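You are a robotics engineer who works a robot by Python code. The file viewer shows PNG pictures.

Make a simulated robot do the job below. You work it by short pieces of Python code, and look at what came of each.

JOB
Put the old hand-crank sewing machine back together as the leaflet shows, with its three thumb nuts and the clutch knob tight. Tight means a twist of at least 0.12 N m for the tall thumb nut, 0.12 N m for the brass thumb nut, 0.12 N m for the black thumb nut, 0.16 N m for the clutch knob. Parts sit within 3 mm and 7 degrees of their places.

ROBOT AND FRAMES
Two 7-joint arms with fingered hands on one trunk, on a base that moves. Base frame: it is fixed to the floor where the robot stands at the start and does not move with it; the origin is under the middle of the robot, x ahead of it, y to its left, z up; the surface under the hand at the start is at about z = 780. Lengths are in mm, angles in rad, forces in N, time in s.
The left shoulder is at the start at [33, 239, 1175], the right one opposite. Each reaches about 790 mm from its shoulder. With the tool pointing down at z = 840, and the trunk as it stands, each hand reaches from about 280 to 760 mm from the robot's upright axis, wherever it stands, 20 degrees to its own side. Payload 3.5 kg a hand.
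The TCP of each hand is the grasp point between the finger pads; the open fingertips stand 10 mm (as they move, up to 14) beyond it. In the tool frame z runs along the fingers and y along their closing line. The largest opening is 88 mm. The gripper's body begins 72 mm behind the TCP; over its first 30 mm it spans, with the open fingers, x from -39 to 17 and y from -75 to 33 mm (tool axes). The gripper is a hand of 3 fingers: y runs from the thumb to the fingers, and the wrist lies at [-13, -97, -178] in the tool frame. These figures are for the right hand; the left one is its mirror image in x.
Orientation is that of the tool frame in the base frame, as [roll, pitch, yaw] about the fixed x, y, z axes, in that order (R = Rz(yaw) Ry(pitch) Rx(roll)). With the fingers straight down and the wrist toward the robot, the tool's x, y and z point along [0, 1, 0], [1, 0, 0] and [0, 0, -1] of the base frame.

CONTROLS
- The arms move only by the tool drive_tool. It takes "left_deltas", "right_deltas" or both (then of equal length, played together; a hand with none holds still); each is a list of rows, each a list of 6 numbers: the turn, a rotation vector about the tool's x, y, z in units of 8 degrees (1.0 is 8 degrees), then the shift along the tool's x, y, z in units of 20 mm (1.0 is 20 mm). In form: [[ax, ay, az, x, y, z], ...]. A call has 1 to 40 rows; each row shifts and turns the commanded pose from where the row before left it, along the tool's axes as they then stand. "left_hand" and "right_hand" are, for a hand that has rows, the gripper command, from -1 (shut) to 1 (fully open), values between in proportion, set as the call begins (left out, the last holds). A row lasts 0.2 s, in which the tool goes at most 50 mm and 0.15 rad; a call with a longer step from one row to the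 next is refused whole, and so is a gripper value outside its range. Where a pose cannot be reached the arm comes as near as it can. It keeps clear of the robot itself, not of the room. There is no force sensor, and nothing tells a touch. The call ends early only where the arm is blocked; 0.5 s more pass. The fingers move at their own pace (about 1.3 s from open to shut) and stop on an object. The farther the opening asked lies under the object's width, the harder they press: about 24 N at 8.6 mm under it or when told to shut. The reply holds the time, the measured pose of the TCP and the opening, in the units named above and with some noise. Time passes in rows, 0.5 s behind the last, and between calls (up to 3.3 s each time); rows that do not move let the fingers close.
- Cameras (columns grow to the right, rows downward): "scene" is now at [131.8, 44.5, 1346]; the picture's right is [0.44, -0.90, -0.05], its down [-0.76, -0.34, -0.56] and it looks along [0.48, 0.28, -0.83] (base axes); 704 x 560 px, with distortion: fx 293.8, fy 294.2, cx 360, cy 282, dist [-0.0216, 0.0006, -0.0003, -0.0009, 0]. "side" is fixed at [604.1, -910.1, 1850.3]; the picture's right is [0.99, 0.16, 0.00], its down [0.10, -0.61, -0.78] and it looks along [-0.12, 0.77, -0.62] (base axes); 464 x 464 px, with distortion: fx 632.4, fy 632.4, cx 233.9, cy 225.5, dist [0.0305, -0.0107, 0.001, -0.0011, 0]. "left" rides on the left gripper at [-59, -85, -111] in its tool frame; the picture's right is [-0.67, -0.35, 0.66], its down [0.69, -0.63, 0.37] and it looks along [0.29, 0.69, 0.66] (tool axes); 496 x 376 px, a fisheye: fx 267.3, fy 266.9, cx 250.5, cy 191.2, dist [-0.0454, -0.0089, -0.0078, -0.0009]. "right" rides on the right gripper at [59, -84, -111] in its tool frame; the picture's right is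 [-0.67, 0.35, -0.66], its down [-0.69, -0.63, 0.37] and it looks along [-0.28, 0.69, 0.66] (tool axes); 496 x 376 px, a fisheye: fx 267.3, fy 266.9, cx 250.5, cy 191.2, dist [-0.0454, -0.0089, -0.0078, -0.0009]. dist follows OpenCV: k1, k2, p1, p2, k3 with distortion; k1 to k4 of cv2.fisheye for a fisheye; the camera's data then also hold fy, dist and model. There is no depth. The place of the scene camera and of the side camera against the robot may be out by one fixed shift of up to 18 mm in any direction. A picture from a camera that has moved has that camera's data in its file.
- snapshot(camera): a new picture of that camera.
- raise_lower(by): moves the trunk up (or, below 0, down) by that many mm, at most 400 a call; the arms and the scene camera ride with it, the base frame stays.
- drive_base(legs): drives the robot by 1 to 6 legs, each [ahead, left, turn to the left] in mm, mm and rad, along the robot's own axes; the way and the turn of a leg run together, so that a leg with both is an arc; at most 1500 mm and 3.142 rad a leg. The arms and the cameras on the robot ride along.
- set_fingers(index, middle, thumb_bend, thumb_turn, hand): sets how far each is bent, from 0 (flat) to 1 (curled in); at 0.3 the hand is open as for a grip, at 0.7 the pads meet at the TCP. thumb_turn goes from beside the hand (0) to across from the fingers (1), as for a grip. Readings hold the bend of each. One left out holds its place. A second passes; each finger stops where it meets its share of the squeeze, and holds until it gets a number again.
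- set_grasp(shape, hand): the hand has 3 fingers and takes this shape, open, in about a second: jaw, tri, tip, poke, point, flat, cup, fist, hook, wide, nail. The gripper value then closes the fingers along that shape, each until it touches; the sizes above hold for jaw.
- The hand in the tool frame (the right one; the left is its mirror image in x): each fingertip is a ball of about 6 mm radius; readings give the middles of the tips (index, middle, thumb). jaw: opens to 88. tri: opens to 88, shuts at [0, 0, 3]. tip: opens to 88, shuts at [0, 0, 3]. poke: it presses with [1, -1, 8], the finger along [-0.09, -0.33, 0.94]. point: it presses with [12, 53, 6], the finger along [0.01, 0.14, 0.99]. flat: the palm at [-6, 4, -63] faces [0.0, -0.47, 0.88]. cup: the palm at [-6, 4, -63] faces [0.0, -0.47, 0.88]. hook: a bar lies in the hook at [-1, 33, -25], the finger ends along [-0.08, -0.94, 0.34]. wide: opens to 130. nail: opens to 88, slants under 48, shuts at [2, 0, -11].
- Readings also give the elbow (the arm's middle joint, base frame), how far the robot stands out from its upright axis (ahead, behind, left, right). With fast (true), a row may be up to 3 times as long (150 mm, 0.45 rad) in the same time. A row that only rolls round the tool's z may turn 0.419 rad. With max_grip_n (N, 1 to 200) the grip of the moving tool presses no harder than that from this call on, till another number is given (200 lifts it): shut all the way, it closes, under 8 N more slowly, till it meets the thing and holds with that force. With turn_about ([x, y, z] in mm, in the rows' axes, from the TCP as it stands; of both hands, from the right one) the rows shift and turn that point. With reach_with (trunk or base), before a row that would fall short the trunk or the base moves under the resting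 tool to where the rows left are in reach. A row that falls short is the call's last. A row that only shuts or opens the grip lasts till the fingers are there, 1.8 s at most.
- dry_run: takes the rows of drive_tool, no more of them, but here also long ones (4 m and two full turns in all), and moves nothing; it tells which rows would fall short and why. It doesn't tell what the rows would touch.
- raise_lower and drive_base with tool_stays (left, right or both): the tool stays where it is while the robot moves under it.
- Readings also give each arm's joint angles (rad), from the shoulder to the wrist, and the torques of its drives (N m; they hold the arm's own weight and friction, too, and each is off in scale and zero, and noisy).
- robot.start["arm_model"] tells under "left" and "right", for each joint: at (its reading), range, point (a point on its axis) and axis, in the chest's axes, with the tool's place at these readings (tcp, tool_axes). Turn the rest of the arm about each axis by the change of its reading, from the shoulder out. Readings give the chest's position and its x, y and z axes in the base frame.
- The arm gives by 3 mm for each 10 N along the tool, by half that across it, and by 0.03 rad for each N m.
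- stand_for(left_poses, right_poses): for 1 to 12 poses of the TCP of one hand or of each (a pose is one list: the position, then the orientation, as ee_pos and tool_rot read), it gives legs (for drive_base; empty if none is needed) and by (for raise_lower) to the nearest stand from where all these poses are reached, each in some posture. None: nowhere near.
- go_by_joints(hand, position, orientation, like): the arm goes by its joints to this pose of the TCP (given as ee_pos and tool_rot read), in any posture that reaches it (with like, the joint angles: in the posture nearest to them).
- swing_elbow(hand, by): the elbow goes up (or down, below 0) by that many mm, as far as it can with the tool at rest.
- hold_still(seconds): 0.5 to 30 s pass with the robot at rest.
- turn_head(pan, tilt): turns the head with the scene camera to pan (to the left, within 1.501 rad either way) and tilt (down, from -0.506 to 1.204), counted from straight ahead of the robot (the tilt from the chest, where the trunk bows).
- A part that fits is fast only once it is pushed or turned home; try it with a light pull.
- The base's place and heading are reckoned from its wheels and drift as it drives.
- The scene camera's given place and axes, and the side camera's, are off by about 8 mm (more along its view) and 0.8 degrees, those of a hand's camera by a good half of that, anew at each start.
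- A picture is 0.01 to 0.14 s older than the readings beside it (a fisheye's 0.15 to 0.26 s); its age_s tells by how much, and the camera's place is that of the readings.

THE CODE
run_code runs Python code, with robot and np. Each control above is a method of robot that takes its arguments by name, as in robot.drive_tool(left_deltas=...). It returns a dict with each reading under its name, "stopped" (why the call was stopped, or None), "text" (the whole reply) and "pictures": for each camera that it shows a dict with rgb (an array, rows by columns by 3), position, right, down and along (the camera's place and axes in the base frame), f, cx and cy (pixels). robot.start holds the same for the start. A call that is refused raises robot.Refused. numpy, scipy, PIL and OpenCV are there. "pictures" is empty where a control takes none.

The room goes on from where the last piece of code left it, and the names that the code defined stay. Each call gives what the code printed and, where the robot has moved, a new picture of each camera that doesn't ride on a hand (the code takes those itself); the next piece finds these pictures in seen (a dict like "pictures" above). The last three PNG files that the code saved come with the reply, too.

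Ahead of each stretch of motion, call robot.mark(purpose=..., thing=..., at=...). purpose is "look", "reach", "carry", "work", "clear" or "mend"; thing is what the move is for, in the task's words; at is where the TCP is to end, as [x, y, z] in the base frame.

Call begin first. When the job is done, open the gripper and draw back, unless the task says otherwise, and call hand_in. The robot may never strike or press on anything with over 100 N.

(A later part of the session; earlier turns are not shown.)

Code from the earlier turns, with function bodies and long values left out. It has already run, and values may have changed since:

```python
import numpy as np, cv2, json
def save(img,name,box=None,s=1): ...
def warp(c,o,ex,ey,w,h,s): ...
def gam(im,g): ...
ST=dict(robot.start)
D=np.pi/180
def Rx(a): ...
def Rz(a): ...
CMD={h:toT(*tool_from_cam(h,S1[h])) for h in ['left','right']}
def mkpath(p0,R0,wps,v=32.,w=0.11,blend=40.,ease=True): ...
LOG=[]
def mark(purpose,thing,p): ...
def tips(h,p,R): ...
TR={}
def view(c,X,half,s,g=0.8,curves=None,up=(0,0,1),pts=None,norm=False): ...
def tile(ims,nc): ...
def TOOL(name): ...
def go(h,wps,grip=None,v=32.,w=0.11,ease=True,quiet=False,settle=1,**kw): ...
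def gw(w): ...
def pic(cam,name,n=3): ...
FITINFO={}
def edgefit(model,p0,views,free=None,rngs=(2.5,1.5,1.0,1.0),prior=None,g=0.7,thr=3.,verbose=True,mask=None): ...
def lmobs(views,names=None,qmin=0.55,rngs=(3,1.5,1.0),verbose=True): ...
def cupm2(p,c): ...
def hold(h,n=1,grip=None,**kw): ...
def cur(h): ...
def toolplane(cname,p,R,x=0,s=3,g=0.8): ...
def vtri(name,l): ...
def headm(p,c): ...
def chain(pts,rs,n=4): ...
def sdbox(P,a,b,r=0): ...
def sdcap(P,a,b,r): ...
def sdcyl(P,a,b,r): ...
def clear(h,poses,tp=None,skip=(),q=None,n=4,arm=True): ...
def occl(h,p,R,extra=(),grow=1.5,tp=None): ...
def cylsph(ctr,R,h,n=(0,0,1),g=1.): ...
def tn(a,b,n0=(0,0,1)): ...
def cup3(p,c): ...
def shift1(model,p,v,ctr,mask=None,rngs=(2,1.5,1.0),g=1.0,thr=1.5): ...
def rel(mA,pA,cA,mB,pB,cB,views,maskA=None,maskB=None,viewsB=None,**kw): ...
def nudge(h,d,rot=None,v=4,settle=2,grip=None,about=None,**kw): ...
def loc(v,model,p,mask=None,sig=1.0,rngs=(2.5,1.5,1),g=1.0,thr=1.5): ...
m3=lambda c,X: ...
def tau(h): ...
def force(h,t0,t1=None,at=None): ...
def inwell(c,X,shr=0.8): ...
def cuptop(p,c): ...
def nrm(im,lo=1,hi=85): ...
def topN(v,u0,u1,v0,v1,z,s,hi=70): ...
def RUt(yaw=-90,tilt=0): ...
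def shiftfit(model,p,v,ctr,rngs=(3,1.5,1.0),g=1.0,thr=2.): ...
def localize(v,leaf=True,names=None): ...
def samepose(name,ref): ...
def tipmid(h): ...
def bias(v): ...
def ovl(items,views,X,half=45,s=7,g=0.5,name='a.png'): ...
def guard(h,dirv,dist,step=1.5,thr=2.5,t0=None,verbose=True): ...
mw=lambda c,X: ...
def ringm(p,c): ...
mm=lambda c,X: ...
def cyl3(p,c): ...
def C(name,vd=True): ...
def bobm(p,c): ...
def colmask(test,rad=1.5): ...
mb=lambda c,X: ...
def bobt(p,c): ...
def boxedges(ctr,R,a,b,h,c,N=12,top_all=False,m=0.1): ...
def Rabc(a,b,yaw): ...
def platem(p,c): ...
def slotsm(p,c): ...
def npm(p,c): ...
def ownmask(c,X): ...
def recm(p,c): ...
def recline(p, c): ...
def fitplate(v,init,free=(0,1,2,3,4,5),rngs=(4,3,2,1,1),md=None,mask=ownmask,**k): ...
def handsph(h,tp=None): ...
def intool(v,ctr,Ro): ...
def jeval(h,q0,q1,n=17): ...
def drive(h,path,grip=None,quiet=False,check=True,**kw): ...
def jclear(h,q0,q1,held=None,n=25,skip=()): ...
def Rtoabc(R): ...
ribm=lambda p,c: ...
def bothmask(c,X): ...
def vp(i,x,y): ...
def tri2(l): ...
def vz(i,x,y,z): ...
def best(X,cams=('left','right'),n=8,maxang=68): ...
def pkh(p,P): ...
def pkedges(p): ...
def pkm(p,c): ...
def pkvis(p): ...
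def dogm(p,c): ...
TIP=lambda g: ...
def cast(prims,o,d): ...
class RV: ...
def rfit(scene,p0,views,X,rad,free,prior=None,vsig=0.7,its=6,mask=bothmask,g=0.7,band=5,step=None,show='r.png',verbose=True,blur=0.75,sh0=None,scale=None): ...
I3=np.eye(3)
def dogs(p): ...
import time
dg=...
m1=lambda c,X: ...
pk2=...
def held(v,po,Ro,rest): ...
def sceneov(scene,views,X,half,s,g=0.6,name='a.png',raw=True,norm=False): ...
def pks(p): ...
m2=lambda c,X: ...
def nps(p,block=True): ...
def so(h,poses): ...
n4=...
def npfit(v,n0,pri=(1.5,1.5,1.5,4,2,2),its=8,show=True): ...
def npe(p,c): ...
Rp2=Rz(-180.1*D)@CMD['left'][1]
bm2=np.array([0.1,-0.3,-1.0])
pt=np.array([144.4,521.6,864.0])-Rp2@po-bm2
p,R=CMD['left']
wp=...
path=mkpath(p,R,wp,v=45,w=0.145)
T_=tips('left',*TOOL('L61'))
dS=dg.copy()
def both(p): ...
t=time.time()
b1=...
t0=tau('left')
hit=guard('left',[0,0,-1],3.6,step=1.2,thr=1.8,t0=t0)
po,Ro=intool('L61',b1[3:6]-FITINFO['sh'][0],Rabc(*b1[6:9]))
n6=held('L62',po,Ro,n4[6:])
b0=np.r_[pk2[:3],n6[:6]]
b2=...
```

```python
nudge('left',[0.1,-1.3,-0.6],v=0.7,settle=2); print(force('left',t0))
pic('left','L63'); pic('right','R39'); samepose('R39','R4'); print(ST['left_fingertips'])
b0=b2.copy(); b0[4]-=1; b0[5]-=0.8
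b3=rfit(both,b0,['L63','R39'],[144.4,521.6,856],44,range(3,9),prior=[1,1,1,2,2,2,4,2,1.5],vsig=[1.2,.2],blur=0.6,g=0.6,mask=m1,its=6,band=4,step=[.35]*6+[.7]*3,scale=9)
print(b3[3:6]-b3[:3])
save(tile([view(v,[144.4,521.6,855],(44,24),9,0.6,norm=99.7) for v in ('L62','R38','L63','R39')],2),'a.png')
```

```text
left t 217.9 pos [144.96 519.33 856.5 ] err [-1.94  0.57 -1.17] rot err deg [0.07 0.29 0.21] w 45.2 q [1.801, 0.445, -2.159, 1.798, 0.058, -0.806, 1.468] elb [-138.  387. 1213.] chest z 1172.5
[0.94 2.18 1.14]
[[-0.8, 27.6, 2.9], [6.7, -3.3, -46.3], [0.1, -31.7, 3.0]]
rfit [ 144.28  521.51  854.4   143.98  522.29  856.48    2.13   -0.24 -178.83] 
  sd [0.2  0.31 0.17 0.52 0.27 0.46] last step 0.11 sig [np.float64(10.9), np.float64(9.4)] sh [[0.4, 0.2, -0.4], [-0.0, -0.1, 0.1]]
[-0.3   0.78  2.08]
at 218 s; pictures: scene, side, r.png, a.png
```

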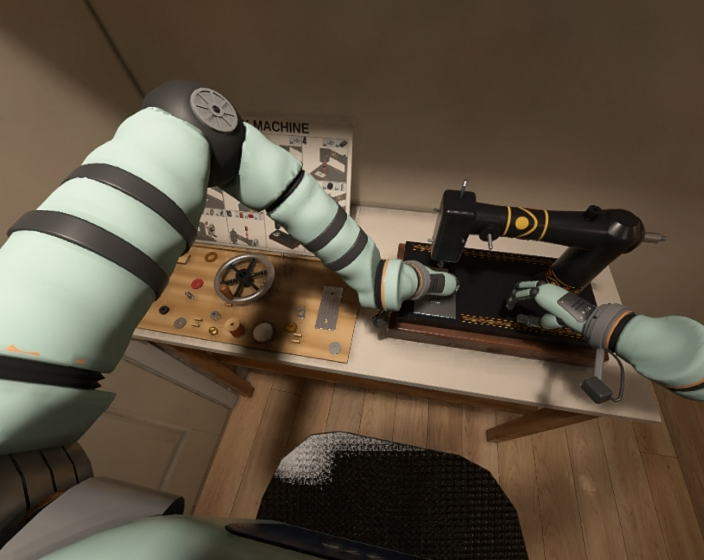

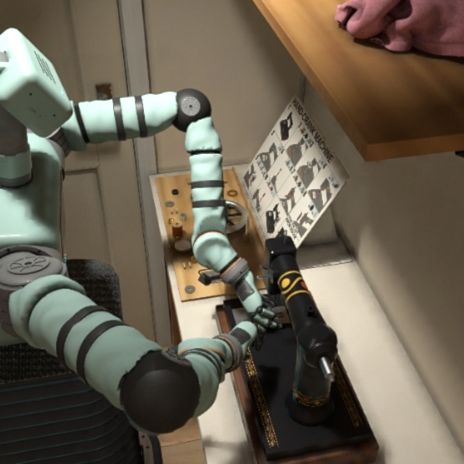

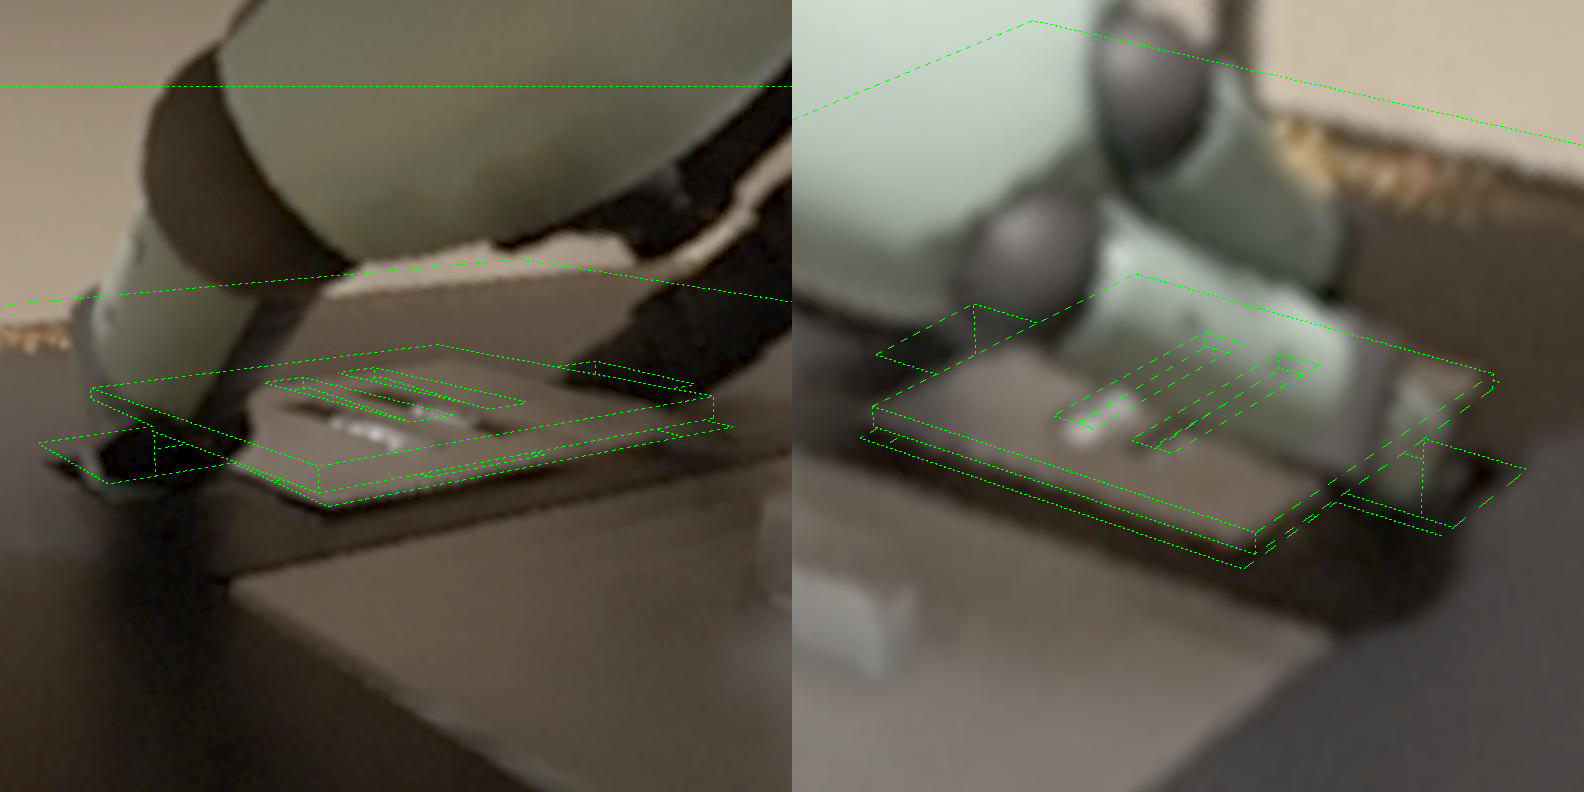

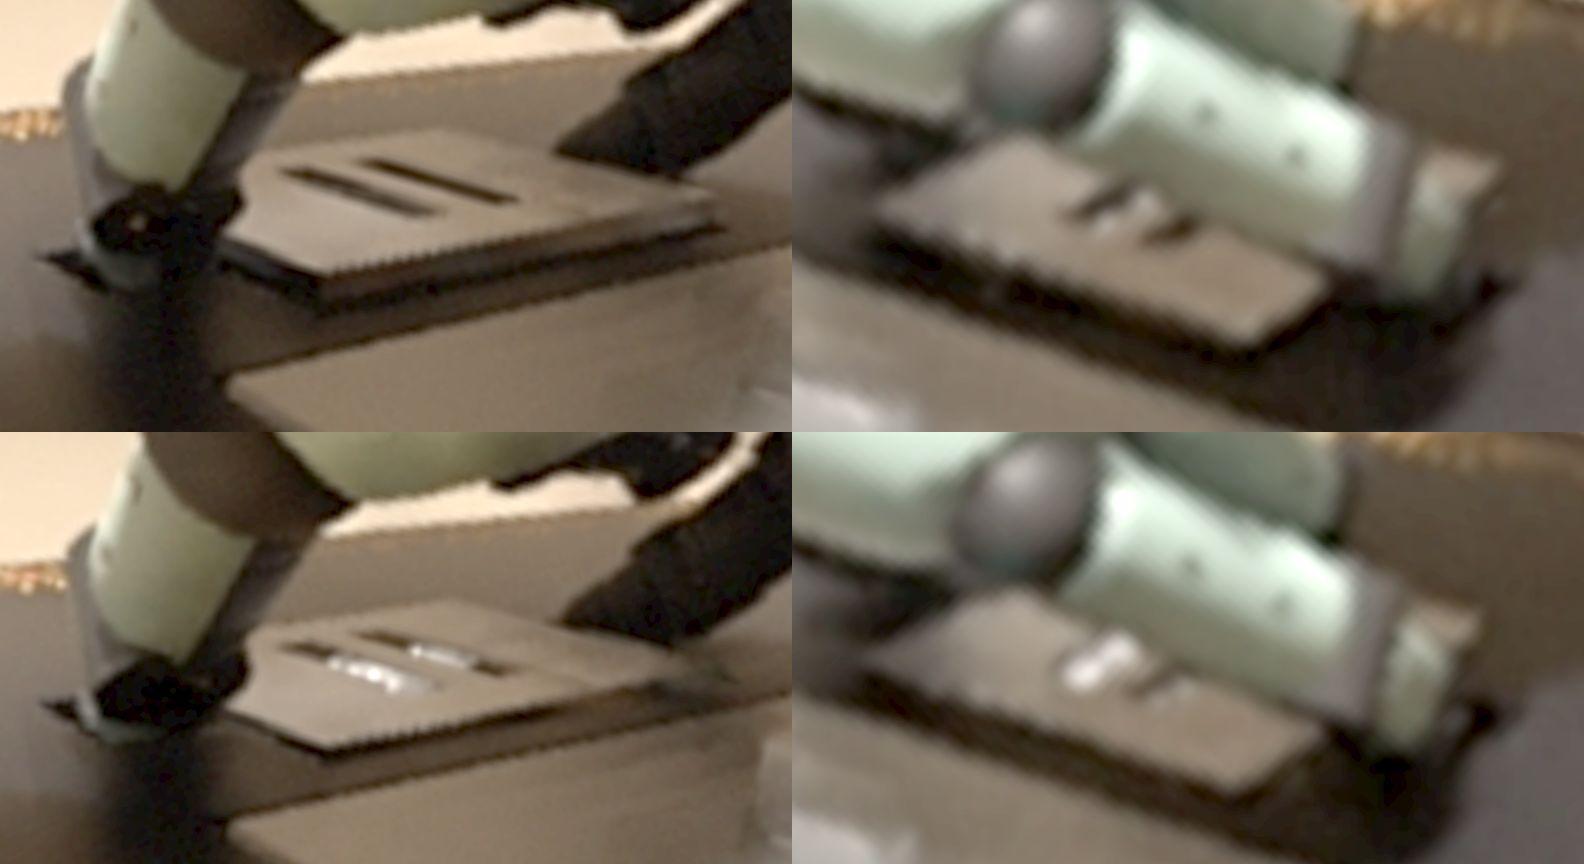

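```python
p,R=CMD['left']; mark('clear','needle plate',p+[-3,-28,26])
go('left',[(p+[0,1.0,1.0],None,0.4),(p+[0,0,7],None,3),(p+[-3,-28,26],None,10)],grip=gw(52),settle=2,ease=False)
pic('left','L64'); pic('right','R40'); samepose('R40','R4'); print(ST['left_fingertips'])
n7=n6.copy(); n7[:6]=[144.3,521.5,854.4,0,0,-179.5]
n7=edgefit(npe,n7,['L64','R40'],free=range(6),rngs=(2,1,1),g=1,thr=1.5,mask=bothmask)
save(tile([view(v,[144.4,521.6,855],(44,24),9,0.6,norm=99.7) for v in ('L64','R40')],2),'a.png')
X=[-130,428,800]
b=best(X,n=12); print(b)
save(tile([view(k,X,26,7.5,0.7) for _,k,_,_ in b[:8]],4),'b.png')
```

```text
left t 220.9 pos [141.76 491.92 882.3 ] err [-2.15  1.16 -1.37] rot err deg [0.07 0.29 0.21] w 51.8 q [1.862, 0.485, -2.149, 1.948, 0.145, -0.904, 1.464] elb [-145.  384. 1236.] chest z 1173.1
[[-0.2, 32.4, 3.1], [6.5, -3.5, -40.0], [-0.9, -34.0, 2.2]]
fit [ 145.04  519.05  855.32   -0.25   -0.17 -179.83   24.94   24.74    2.4     5.13    2.71   14.7    22.72   22.85    7.9 ] sd [0.13 0.29 0.1  0.23 0.22 0.36] q 0.51 used ['84/111', '62/111']
[(171, 'L15', 18, array([-242.,  412.,  928.])), (173, 'L47', 43, array([ 20., 434., 886.])), (197, 'L4', 37, array([-116.,  391.,  993.])), (197, 'L5', 37, array([-116.,  391.,  993.])), (198, 'L3', 37, array([-114.,  390.,  994.])), (233, 'L35', 53, array([-226.,  376., 1007.])), (240, 'L36', 31, array([-135.,  339., 1023.])), (487, 'R2', 46, array([302., 301., 987.])), (487, 'R3', 46, array([302., 301., 987.])), (487, 'R4', 46, array([302., 302., 987.])), (487, 'R5', 46, array([302., 302., 987.])), (487, 'R6', 46, array([302., 302., 987.]))]
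at 221 s; pictures: scene, side, a.png, b.png
```

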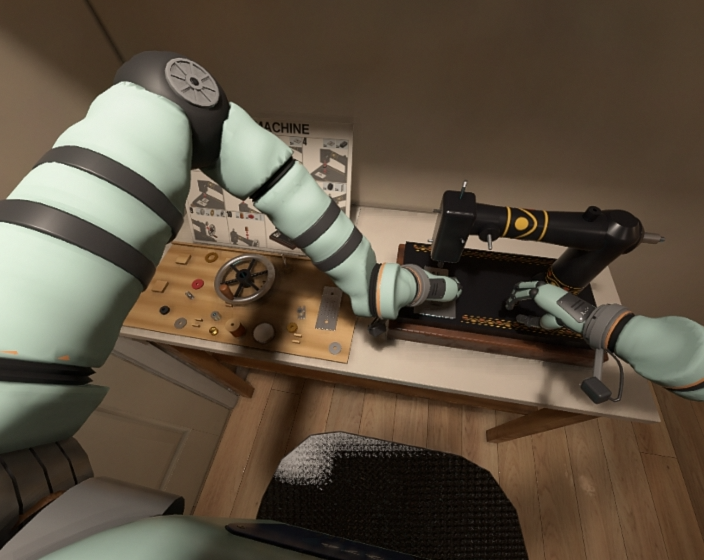

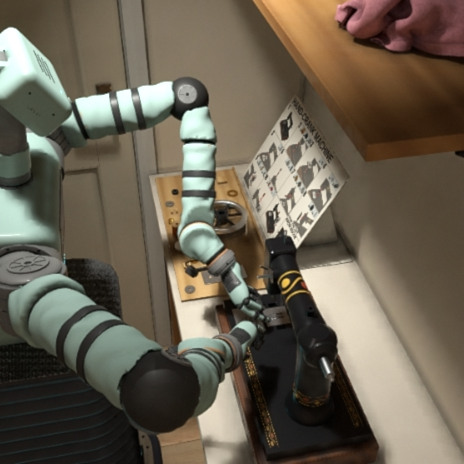

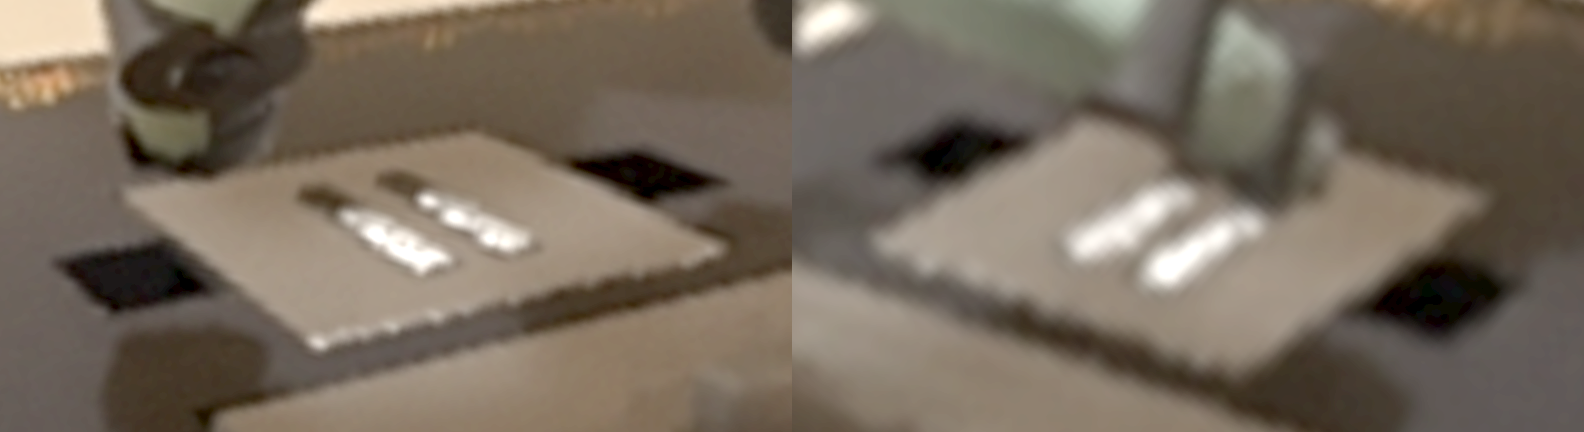

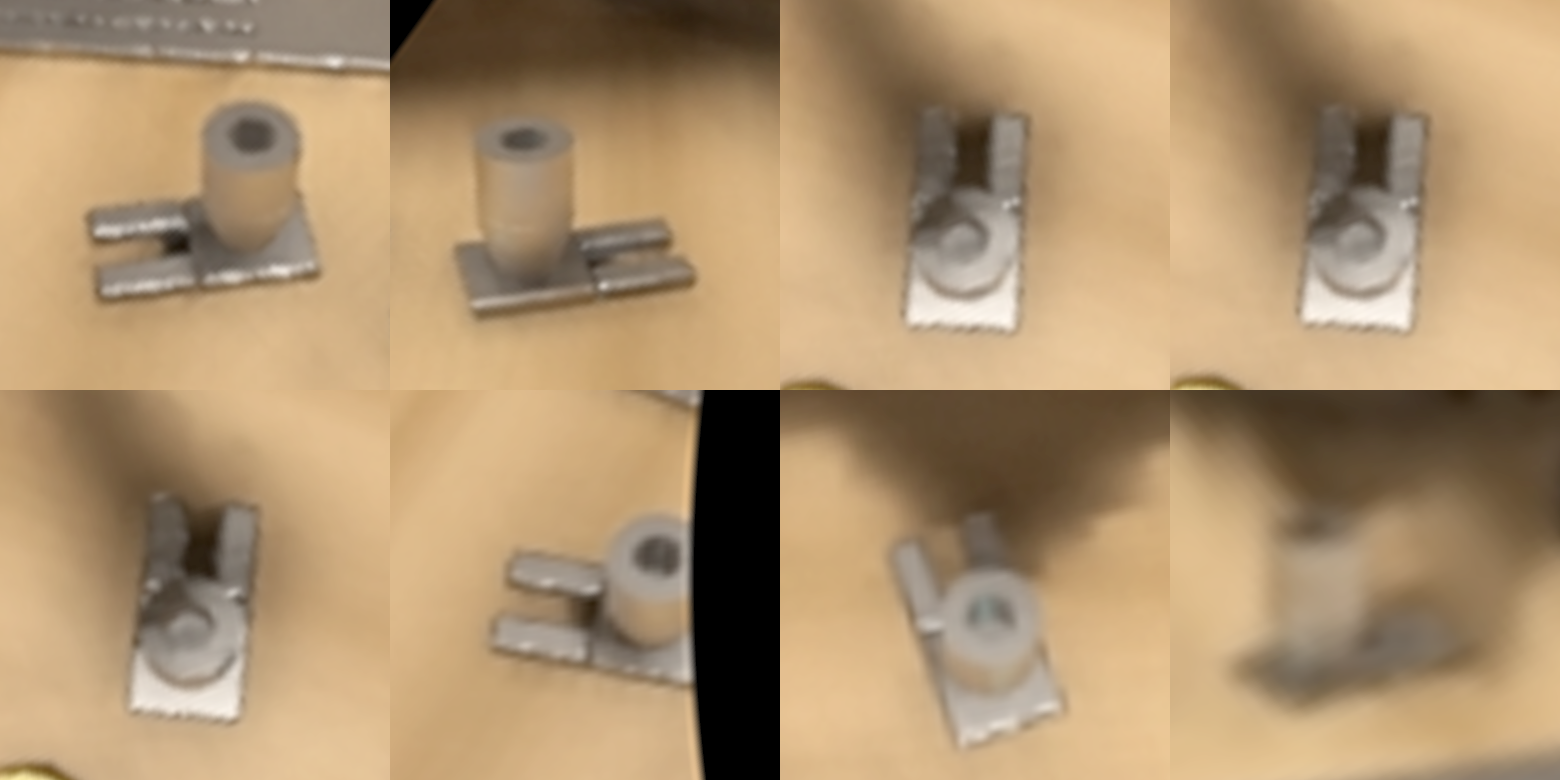

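```python
n6=n7.copy(); b0=np.r_[pk2[:3],144.3,521.5,854.4,0,0,-179.5]
b4=rfit(both,b0,['L64','R40'],[144.4,521.6,855],44,range(3,9),prior=[1,1,1,2,2,2,4,2,1.5],vsig=[1.2,.3],blur=0.6,g=0.6,mask=m1,its=5,band=4,step=[.35]*6+[.7]*3,scale=9,show=None)
pts=np.array([t['X'] for t in TR.values() if t.get('tag')=='leaf']); c0=pts.mean(0); nrm=np.linalg.svd(pts-c0)[2][2]; nrm*=-np.sign(nrm[1]); print(c0,nrm,pts.min(0),pts.max(0))
lx=np.cross([0,0,1.],nrm); lx/=np.linalg.norm(lx); lx*=np.sign(lx[0]); ly=np.cross(nrm,lx); ly*=-np.sign(ly[2])
lo=c0+lx*(-480-c0[0])/lx[0]; lo=lo+ly*((1085-lo[2])/ly[2])
def leaf(v,x0,y0,w,h,s,g=0.9): return gam(warp(C(v),lo+lx*x0+ly*y0,lx,ly,w,h,s),g)
save(tile([leaf(v,0,0,430,330,1.8) for v in ('L2','L4','L35','L1')],2),'a.png')
```

```text
rfit [ 144.28  521.51  854.4   144.26  521.12  854.84    0.58    0.08 -179.56] 
  sd [0.1  0.17 0.07 0.14 0.11 0.21] last step 0.13 sig [np.float64(8.4), np.float64(9.0)] sh [[-1.1, -0.3, -0.0], [0.1, 0.0, -0.2]]
[-239.11  656.55  908.56] [ 0.   -0.86  0.51] [-473.87  587.71  795.31] [ -72.26  724.15 1025.55]
at 221 s; pictures: a.png
```

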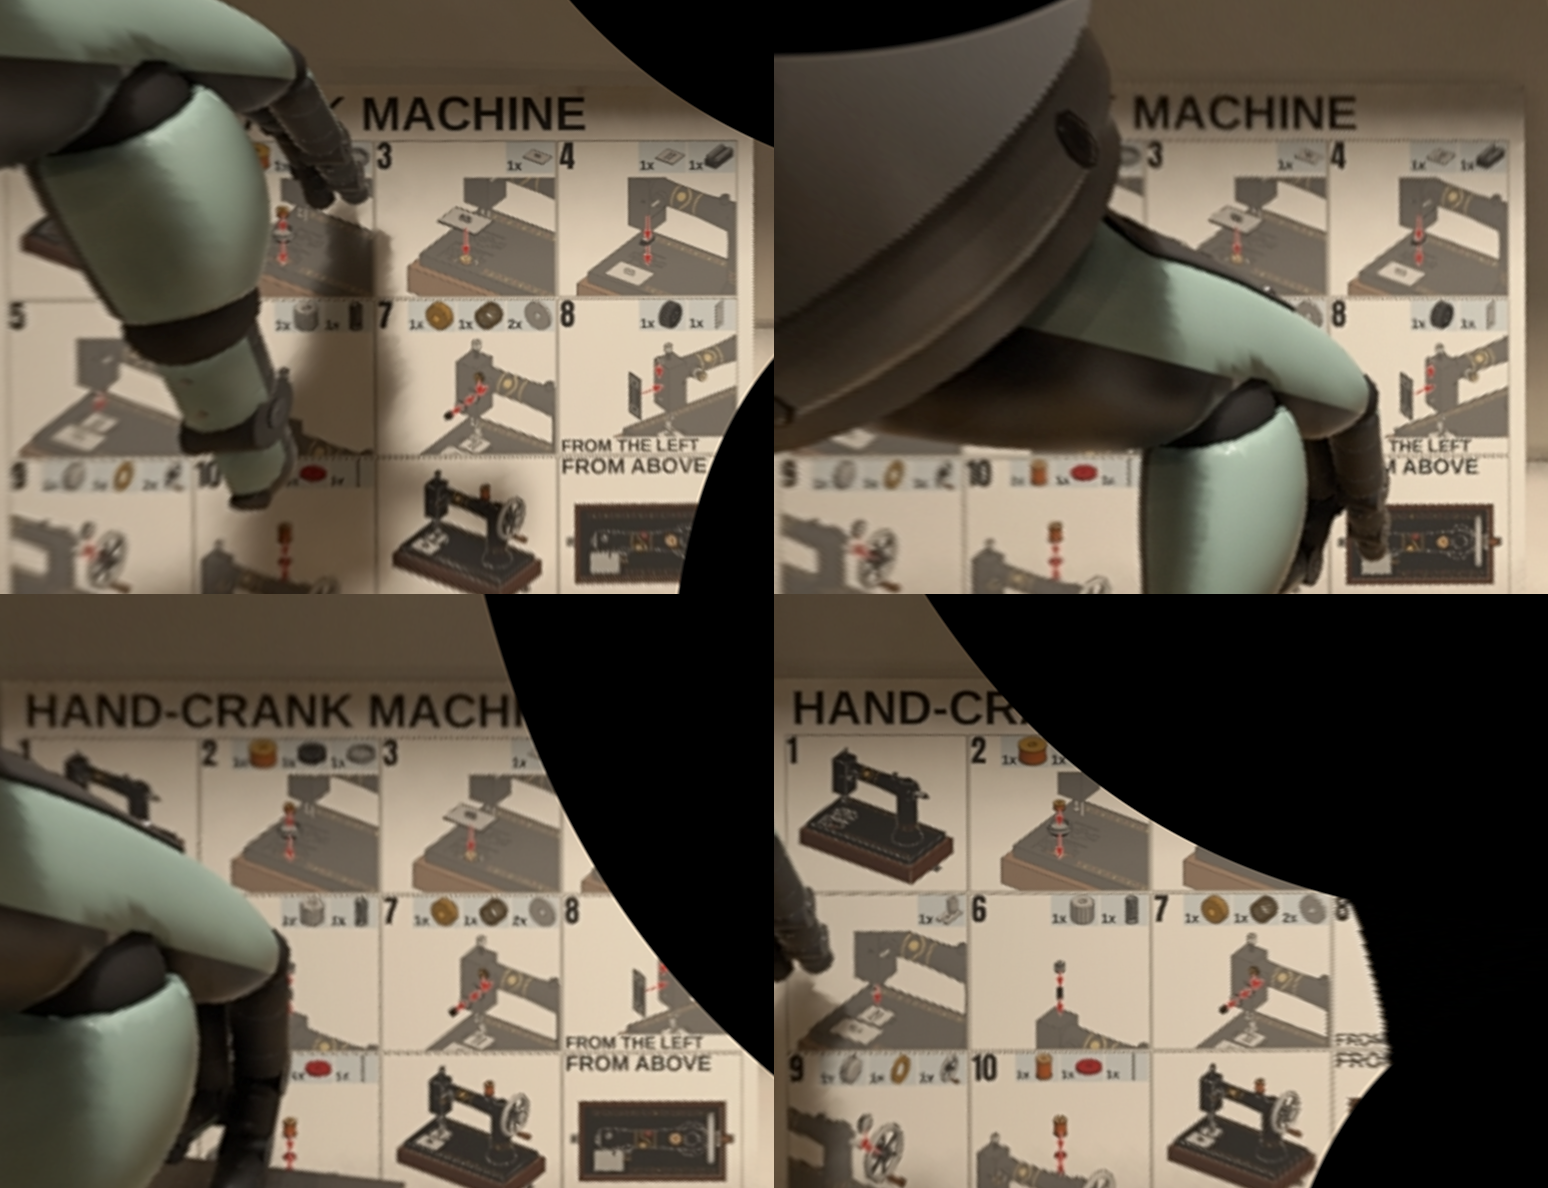

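```python
for h,c,r in LOG:
    if h=='left' and 55<r['clock']<112: print(r['clock'],r['left_shape'],r['left_width'],c[0].round(),r['left_fingertips'])
def foots(p):
    R=Rabc(*p[3:6]); o=np.array(p[:3]); r,H,ri,hw,t,yb,y1,y2,tw,tp=p[6:16]; T=lambda *x:o+R@np.array(x,float); Rt_=R@Rx(tp*D); L=(y2-y1)/2
    return [('c',T(0,0,(H+t)/2),R,(r,(H-t)/2,ri),'shank'),('b',T(0,(y1-yb)/2,t/2),R,(hw,(y1+yb)/2,t/2),'sole')]+[('b',T(s*(hw-tw/2),y1,t/2)+Rt_@[0,L,0],Rt_,(tw/2,L,t/2),'toe') for s in(1,-1)]
ft=np.array([-130,421,788.7,0,0,8,6.1,23,2.8,7,2.3,8,8,21.5,4.5,4])
ft=rfit(foots,ft,['L15','L47','L4','L36'],[-131,426,798],26,[0,1,2,5,6,7,8,9,10,11,12,13,14,15],prior=[3,3,1,1,1,8,1,2,1,1,1,2,2,2,1,5],vsig=.8,blur=0.6,its=10,band=4,step=[.35]*3+[1]*3+[.35]*9+[1.5])
```

```text
55.2 tip 36.8 [148. 461. 868.] [[0.9, 23.4, 2.0], [6.9, -3.3, -40.2], [-0.1, -25.4, 3.1]]
62.6 tip 31.8 [-503.  359.  832.] [[0.2, 21.6, 3.2], [6.9, -3.3, -40.2], [-0.7, -23.1, 3.3]]
63.9 tip 31.8 [-505.  360.  802.] [[0.2, 21.6, 3.2], [6.9, -3.3, -40.2], [-0.7, -23.1, 3.3]]
65.4 tip 18.8 [-505.  360.  802.] [[-1.6, 13.9, 3.4], [7.0, -3.0, -43.4], [0.4, -13.5, 1.5]]
74.1 tip 0.0 [147. 461. 862.] [[-1.6, 3.0, 3.2], [6.6, -3.0, -43.1], [1.0, -6.3, 3.3]]
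80.3 tip 60.7 [-420.  385.  890.] [[0.3, 37.4, 3.0], [6.9, -3.6, -40.4], [-0.4, -36.7, 3.2]]
83.1 tri 33.3 [-472.  372.  828.] [[-6.5, 21.8, 2.4], [7.1, 21.8, 3.2], [0.2, -21.5, 2.1]]
84.5 tri 33.9 [-470.  373.  801.] [[-6.5, 21.8, 2.4], [7.3, 23.1, 3.2], [0.1, -22.3, 1.9]]
86.0 tri 13.1 [-470.  373.  801.] [[-7.4, 10.2, 2.9], [7.3, 12.5, 4.3], [-0.9, -13.9, 1.6]]
87.5 tri 14.3 [-467.  373.  825.] [[-8.8, 9.4, 3.0], [6.9, 13.8, 2.8], [-0.9, -13.9, 1.6]]
94.3 tri 13.8 [146. 460. 861.] [[-6.9, 8.9, 3.3], [8.0, 13.9, 2.9], [-0.2, -13.5, 1.4]]
95.2 tri 13.8 [148. 457. 858.] [[-6.9, 8.9, 3.3], [8.0, 13.9, 2.9], [-0.2, -13.5, 1.4]]
95.7 tri 13.8 [148. 457. 857.] [[-6.9, 8.9, 3.3], [8.0, 13.9, 2.9], [-0.2, -13.5, 1.4]]
96.3 tri 12.7 [148. 457. 855.] [[-6.9, 8.9, 3.3], [8.0, 13.9, 2.9], [-0.2, -13.5, 1.4]]
97.0 tri 12.6 [148. 457. 853.] [[-7.0, 8.0, 2.3], [7.4, 12.0, 3.5], [-0.2, -13.5, 1.4]]
97.4 tri 12.6 [148. 457. 851.] [[-6.9, 6.8, 2.1], [7.2, 12.0, 3.0], [-0.2, -13.5, 1.4]]
98.5 tri 22.8 [148. 457. 852.] [[-7.6, 14.5, 1.4], [7.0, 16.8, 2.1], [0.4, -17.9, 0.8]]
100.0 tri 24.5 [148. 455. 872.] [[-6.6, 18.9, 3.1], [7.3, 17.6, 4.7], [0.3, -19.0, 2.2]]
106.3 tri 19.3 [-470.  517.  828.] [[-6.3, 15.5, 3.3], [6.5, 15.4, 3.3], [-0.4, -16.3, 1.6]]
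107.4 tri 19.4 [-470.  516.  811.] [[-6.3, 15.5, 3.3], [6.5, 15.4, 3.3], [-0.4, -16.3, 1.6]]
108.1 tri 19.8 [-470.  516.  810.] [[-6.3, 15.5, 3.3], [6.5, 15.4, 3.3], [-0.4, -16.3, 1.6]]
108.8 tri 7.7 [-470.  516.  810.] [[-6.7, 8.2, 3.1], [6.5, 7.6, 3.0], [-0.5, -11.7, 3.7]]
110.4 tri 1.2 [-468.  514.  832.] [[-6.6, 3.8, 1.9], [7.8, 0.3, 1.0], [-0.8, -1.8, -0.1]]
rfit [-128.86  420.35  788.53    0.      0.     15.98    6.27   22.01    2.94    7.5     2.66    9.09    8.54   21.56    5.27    1.28] 
  sd [0.4  0.4  0.4  0.17 0.04 0.1  0.06 0.06 0.11 0.1  0.09 0.1  0.1  0.45] last step 0.70 sig [np.float64(6.5), np.float64(7.7), np.float64(12.7), np.float64(8.5)] sh [[0.8, -0.5, -1.5], [-0.6, 0.2, 1.5], [0.1, -0.5, -0.0], [-0.4, 0.8, 0.1]]
at 221 s; pictures: r.png
```

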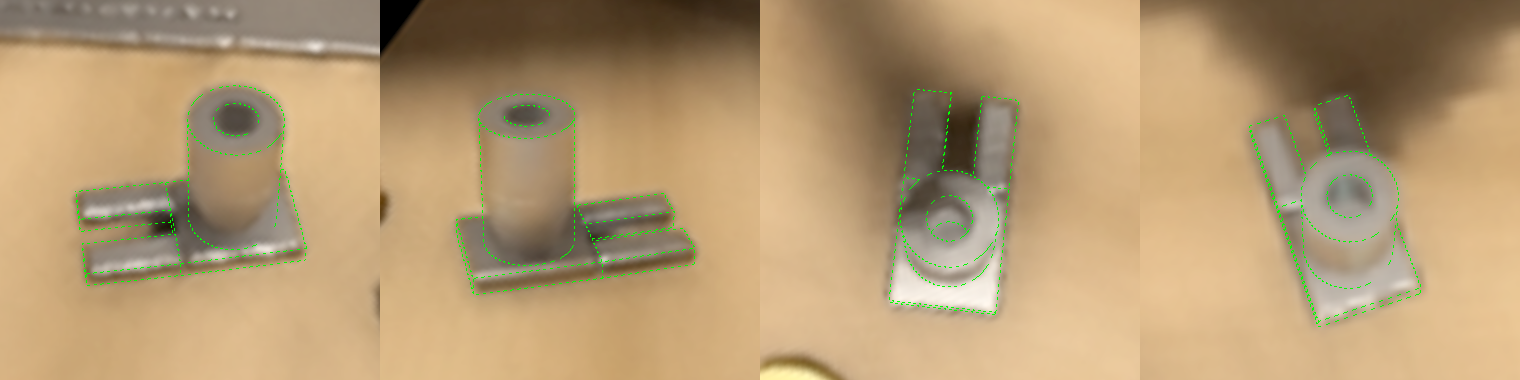

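```python
X=[144,524,905]
vs=['L64','L56','L46','L38','R30','L8','L6','L37']
save(tile([view(k,X,(32,42),6,0.6,norm=99) for k in vs],4),'a.png')
save(tile([view(k,[-129,420.4,806],11,20,0.8) for k in ['L4','L3','L36','L15']],4),'b.png')
```

```text
at 221 s; pictures: a.png, b.png
```

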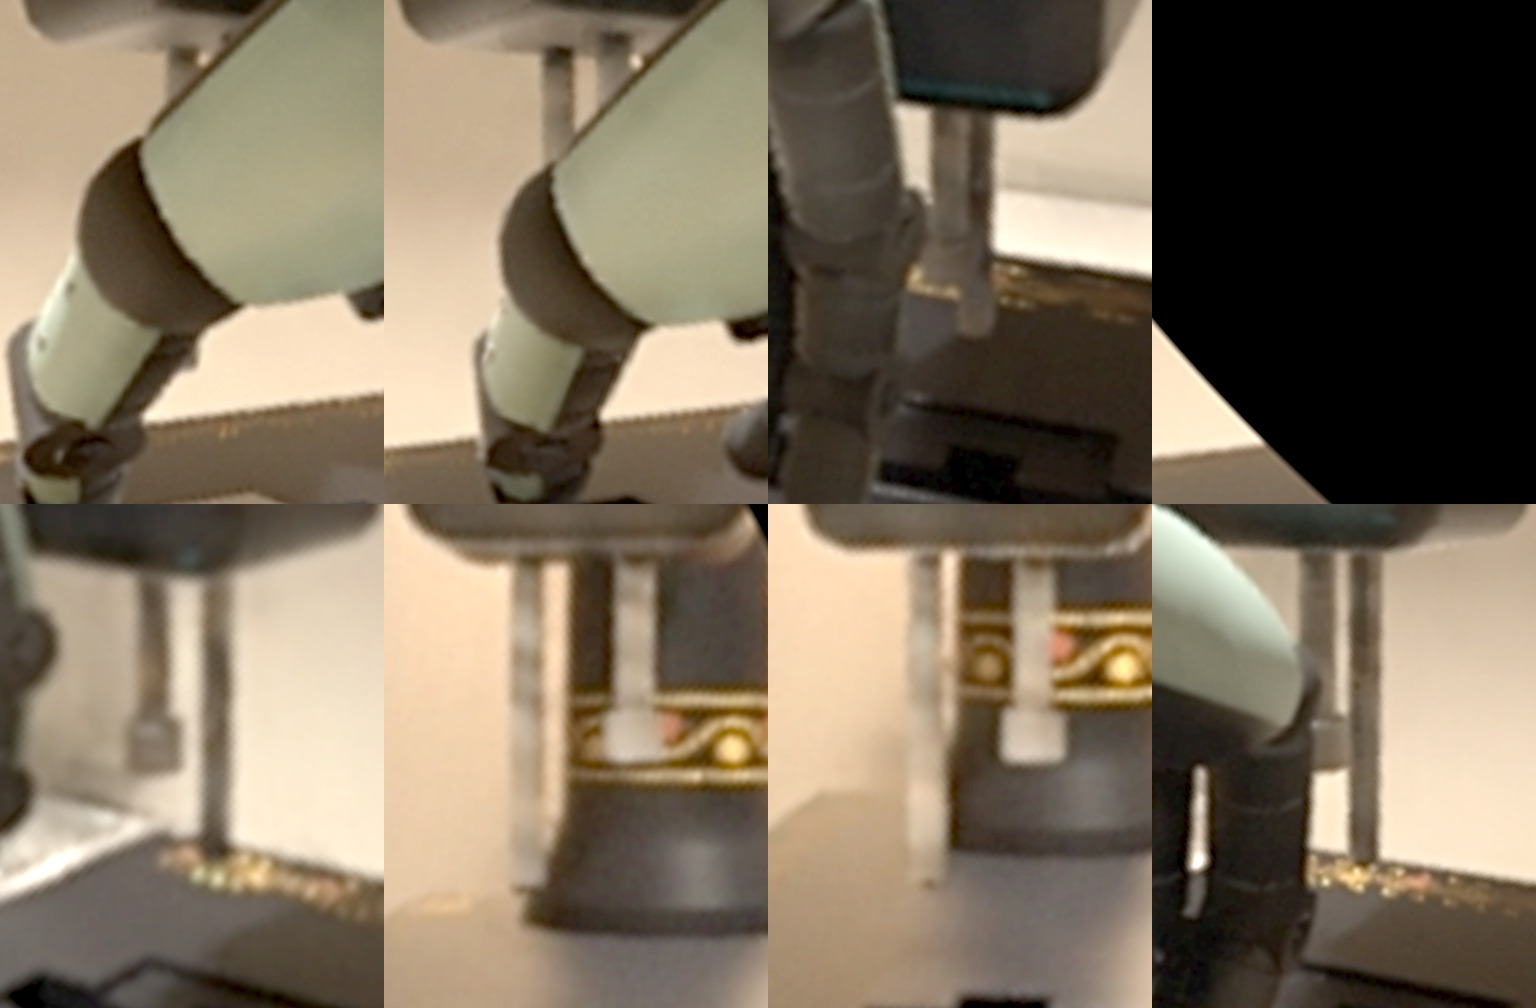

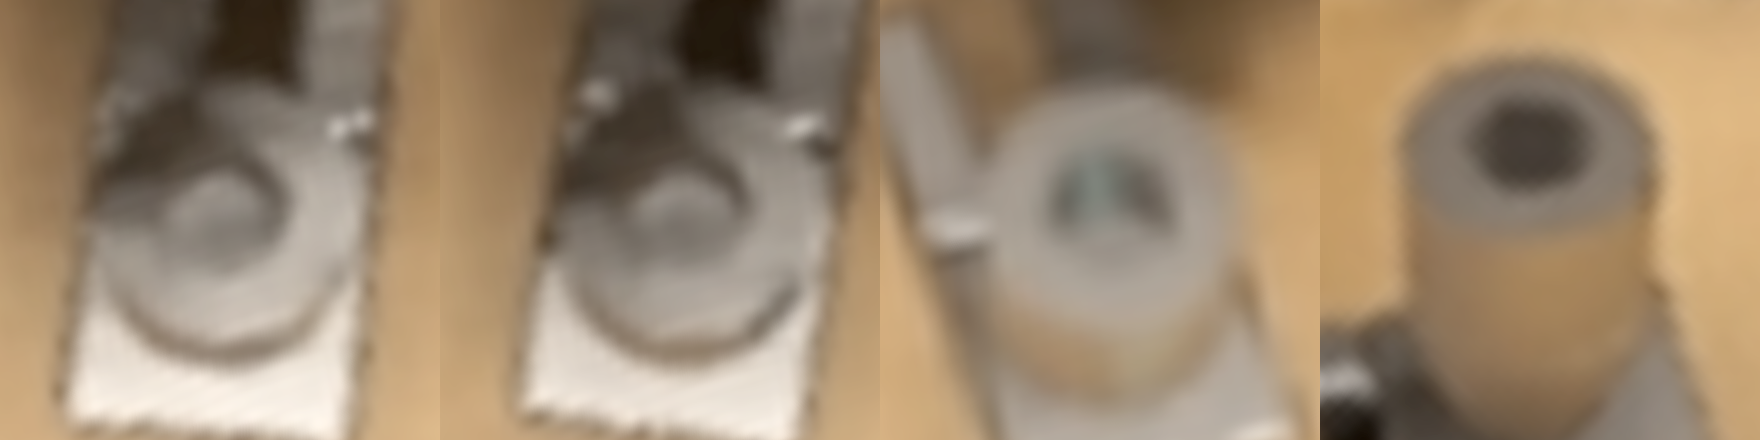

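```python
def bars(p):
    pu,pv,pz,pr,nu,nv,nz,nr,cr,ch=p[:10]
    return [('c',np.array([pu,pv,(pz+960)/2]),I3,(pr,(960-pz)/2),'pbar'),('c',np.array([nu,nv,(nz+960)/2]),I3,(nr,(960-nz)/2),'nbar'),('c',np.array([nu,nv,nz+ch/2]),I3,(cr,ch/2),'clamp')]
br=np.array([144.3,530.8,885,2.6,144.3,512.6,905,3.2,5,8.5])
mb=lambda c,X: bothmask(c,X)*(X[:,2]<934)
br=rfit(bars,br,['R4','R30','L37','L46','L6','L8','L56'],[144.3,524,908],30,range(10),prior=[1,2,2,.5,1,2,2,.5,1,1],vsig=[.3,.3,.7,.7,1.5,1.5,.8],blur=0.6,g=0.6,mask=mb,its=7,band=3,sh0=[[0,0,0]]*3+[[-.6,-.3,-.2],[-.8,2.1,.6],[-.9,-.6,1.5],[0,0,0]])
```

```text
rfit [144.46 530.88 884.4    2.97 144.23 512.67 906.09   3.52   5.32   8.21] 
  sd [0.18 0.27 0.26 0.06 0.22 0.28 0.24 0.14 0.16 0.18] last step 0.18 sig [np.float64(7.8), np.float64(8.4), np.float64(7.1), np.float64(10.7), np.float64(9.9), np.float64(9.8), 2.5] sh [[-0.1, 0.0, -0.0], [0.1, 0.1, 0.0], [0.1, -0.3, 0.3], [0.0, -0.4, -1.0], [-0.3, 0.8, 1.4], [-0.4, -0.7, 1.6], [-0.4, -0.5, 0.0]]
at 221 s; pictures: r.png
```

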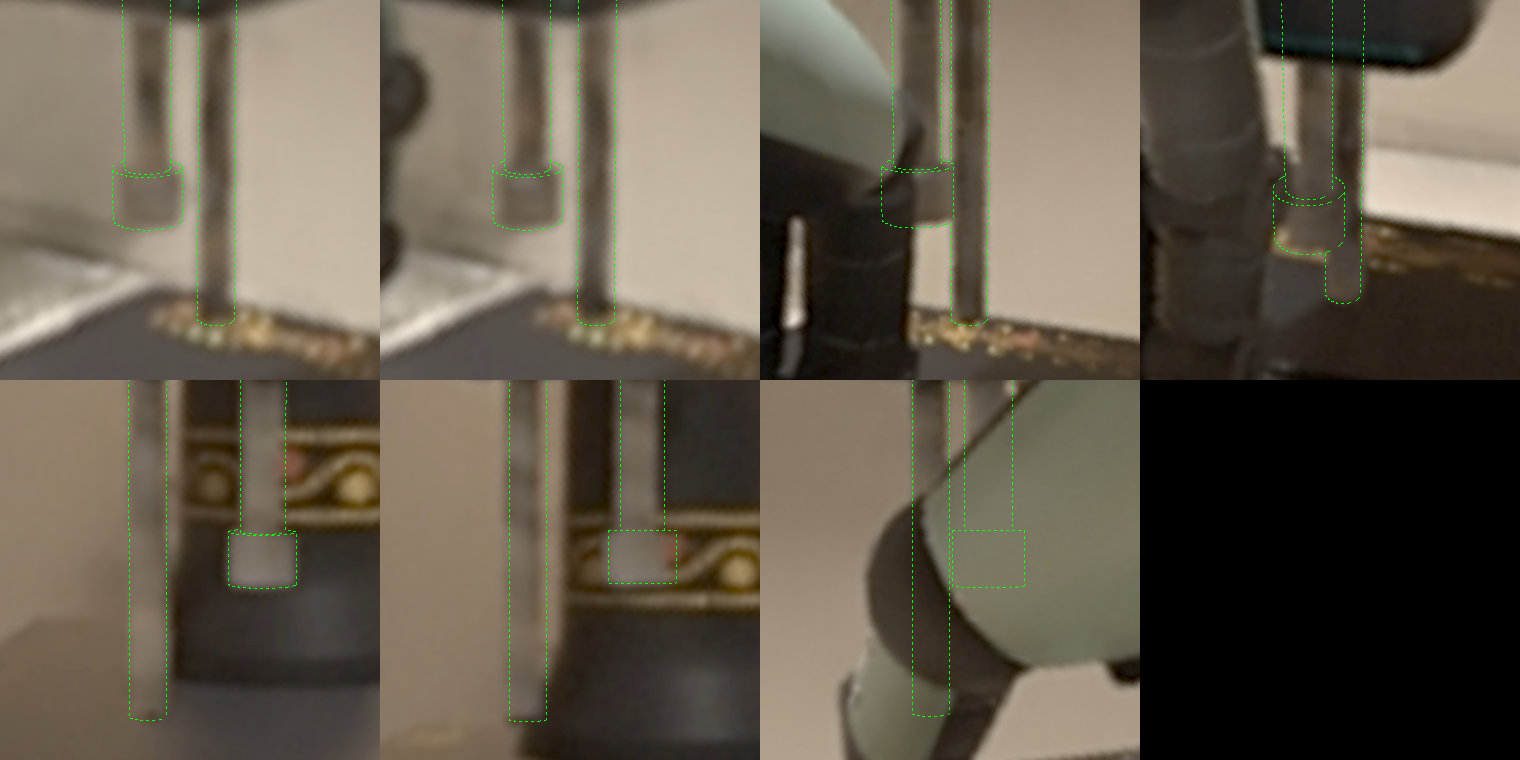

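```python
qf=np.array([1.1,1.2,-1.3,1.6,1.2,-1.1,1.2])
pB=np.array([144.4,530.9,886.]); pF=np.array([-128.9,420.4,801.5])
for tl in (50,55):
  for al in (-45,-60,-75,-90):
    Rb=Rz(al*D)@RUt(-90,tl); Rk=Rz(196*D)@Rb
    print('tilt',tl,'alpha',al); clear('left',[(pB-3*Rb[:,2]+[0,0,dz],Rb) for dz in(-16,0,2)],TIP(23),skip=('wood','bed'),n=5,q=np.array([1.8,.45,-2.17,1.8,.09,-.77,1.47]))
    clear('left',[(pF-3*Rk[:,2],Rk)],TIP(32),n=3,q=np.array([1.5,.55,-2.07,1.5,1.3,-1.83,2.07]))
```

```text
tilt 50 alpha -45
clear: [('nbar', (-9.3, 'middle', 1)), ('head', (-1.3, 'palm', 1)), ('pbar', (2.5, 'thumb', 2)), ('pinlo', (11.2, 'palm', 2)), ('srib', (25.3, 'index', 0))] | IK fail [] q end [ 1.21  0.68 -1.3   1.5  -1.15  0.64  0.8 ] mg 1.01
clear: [('tray', (7.2, 'index', 0)), ('table', (12.2, 'index', 0)), ('wood', (26.4, 'camera', 0))] | IK fail [] q end [ 1.54  0.43 -2.07  1.31  2.39 -2.23  2.76] mg 0.24
tilt 50 alpha -60
clear: [('nbar', (-6.3, 'middle', 1)), ('head', (1.3, 'palm', 2)), ('pbar', (2.4, 'index', 2)), ('pinlo', (8.4, 'palm', 2)), ('srib', (25.4, 'index', 0))] | IK fail [] q end [ 1.24  0.6  -1.26  1.27 -1.07  1.05  0.35] mg 0.97
clear: [('tray', (7.2, 'index', 0)), ('table', (12.2, 'index', 0)), ('wood', (12.6, 'camera', 0))] | IK fail [] q end [ 1.54  0.44 -2.06  1.48  2.19 -2.23  2.73] mg 0.27
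tilt 50 alpha -75
clear: [('nbar', (-1.8, 'middle', 1)), ('pbar', (2.3, 'index', 2)), ('head', (3.6, 'middle', 2)), ('pinlo', (8.0, 'palm', 2)), ('srib', (28.8, 'index', 0))] | IK fail [] q end [ 1.33  0.47 -1.33  0.97 -1.07  1.45 -0.06] mg 0.84
clear: [('tray', (7.2, 'index', 0)), ('wood', (9.6, 'camera', 0)), ('table', (12.2, 'index', 0))] | IK fail [] q end [ 1.54  0.46 -2.07  1.65  1.99 -2.25  2.71] mg 0.30
tilt 50 alpha -90
clear: [('pbar', (2.1, 'index', 2)), ('nbar', (2.9, 'middle', 1)), ('head', (8.5, 'middle', 2)), ('pinlo', (10.0, 'palm', 2)), ('leaflet', (22.3, 'wrist', 0))] | IK fail [0] q end [ 1.45  0.2  -1.5   0.42 -1.18  2.01 -0.62] mg 0.16
clear: [('tray', (7.2, 'index', 0)), ('table', (12.2, 'index', 0)), ('wood', (33.7, 'camera', 0))] | IK fail [] q end [ 1.54  0.49 -2.1   1.81  1.77 -2.24  2.66] mg 0.34
tilt 55 alpha -45
clear: [('nbar', (-7.6, 'middle', 2)), ('pbar', (2.5, 'thumb', 2)), ('head', (3.9, 'palm', 2)), ('pinlo', (18.1, 'palm', 2)), ('srib', (22.4, 'index', 0))] | IK fail [] q end [ 1.12  0.68 -1.22  1.52 -1.18  0.62  0.73] mg 0.99
clear: [('tray', (7.2, 'index', 0)), ('table', (12.2, 'index', 0)), ('wood', (25.3, 'camera', 0))] | IK fail [] q end [ 1.53  0.37 -2.11  1.22  2.48 -2.29  2.7 ] mg 0.30
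tilt 55 alpha -60
clear: [('nbar', (-4.3, 'middle', 2)), ('pbar', (2.4, 'index', 2)), ('head', (6.4, 'palm', 2)), ('pinlo', (15.4, 'palm', 2)), ('srib', (22.7, 'index', 0))] | IK fail [] q end [ 1.16  0.6  -1.18  1.29 -1.09  1.04  0.27] mg 0.97
clear: [('tray', (7.2, 'index', 0)), ('wood', (11.0, 'camera', 0)), ('table', (12.2, 'index', 0))] | IK fail [] q end [ 1.54  0.38 -2.1   1.39  2.27 -2.27  2.68] mg 0.32
tilt 55 alpha -75
clear: [('nbar', (0.2, 'middle', 2)), ('pbar', (2.3, 'index', 2)), ('head', (8.4, 'middle', 2)), ('pinlo', (15.0, 'palm', 2)), ('srib', (27.0, 'index', 0))] | IK fail [] q end [ 1.27  0.47 -1.25  0.97 -1.09  1.46 -0.13] mg 0.84
clear: [('tray', (7.2, 'index', 0)), ('wood', (7.7, 'camera', 0)), ('table', (12.2, 'index', 0))] | IK fail [] q end [ 1.53  0.41 -2.09  1.57  2.07 -2.3   2.68] mg 0.32
tilt 55 alpha -90
clear: [('pbar', (2.1, 'index', 2)), ('nbar', (4.9, 'middle', 2)), ('head', (12.4, 'middle', 2)), ('leaflet', (16.1, 'wrist', 0)), ('pinlo', (17.0, 'palm', 2))] | IK fail [0] q end [ 1.41  0.2  -1.44  0.39 -1.2   2.04 -0.71] mg 0.16
clear: [('tray', (7.2, 'index', 0)), ('table', (12.2, 'index', 0)), ('wood', (31.7, 'camera', 0))] | IK fail [] q end [ 1.54  0.43 -2.13  1.74  1.86 -2.3   2.66] mg 0.34
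at 221 s; pictures: none, as the robot has not moved
```

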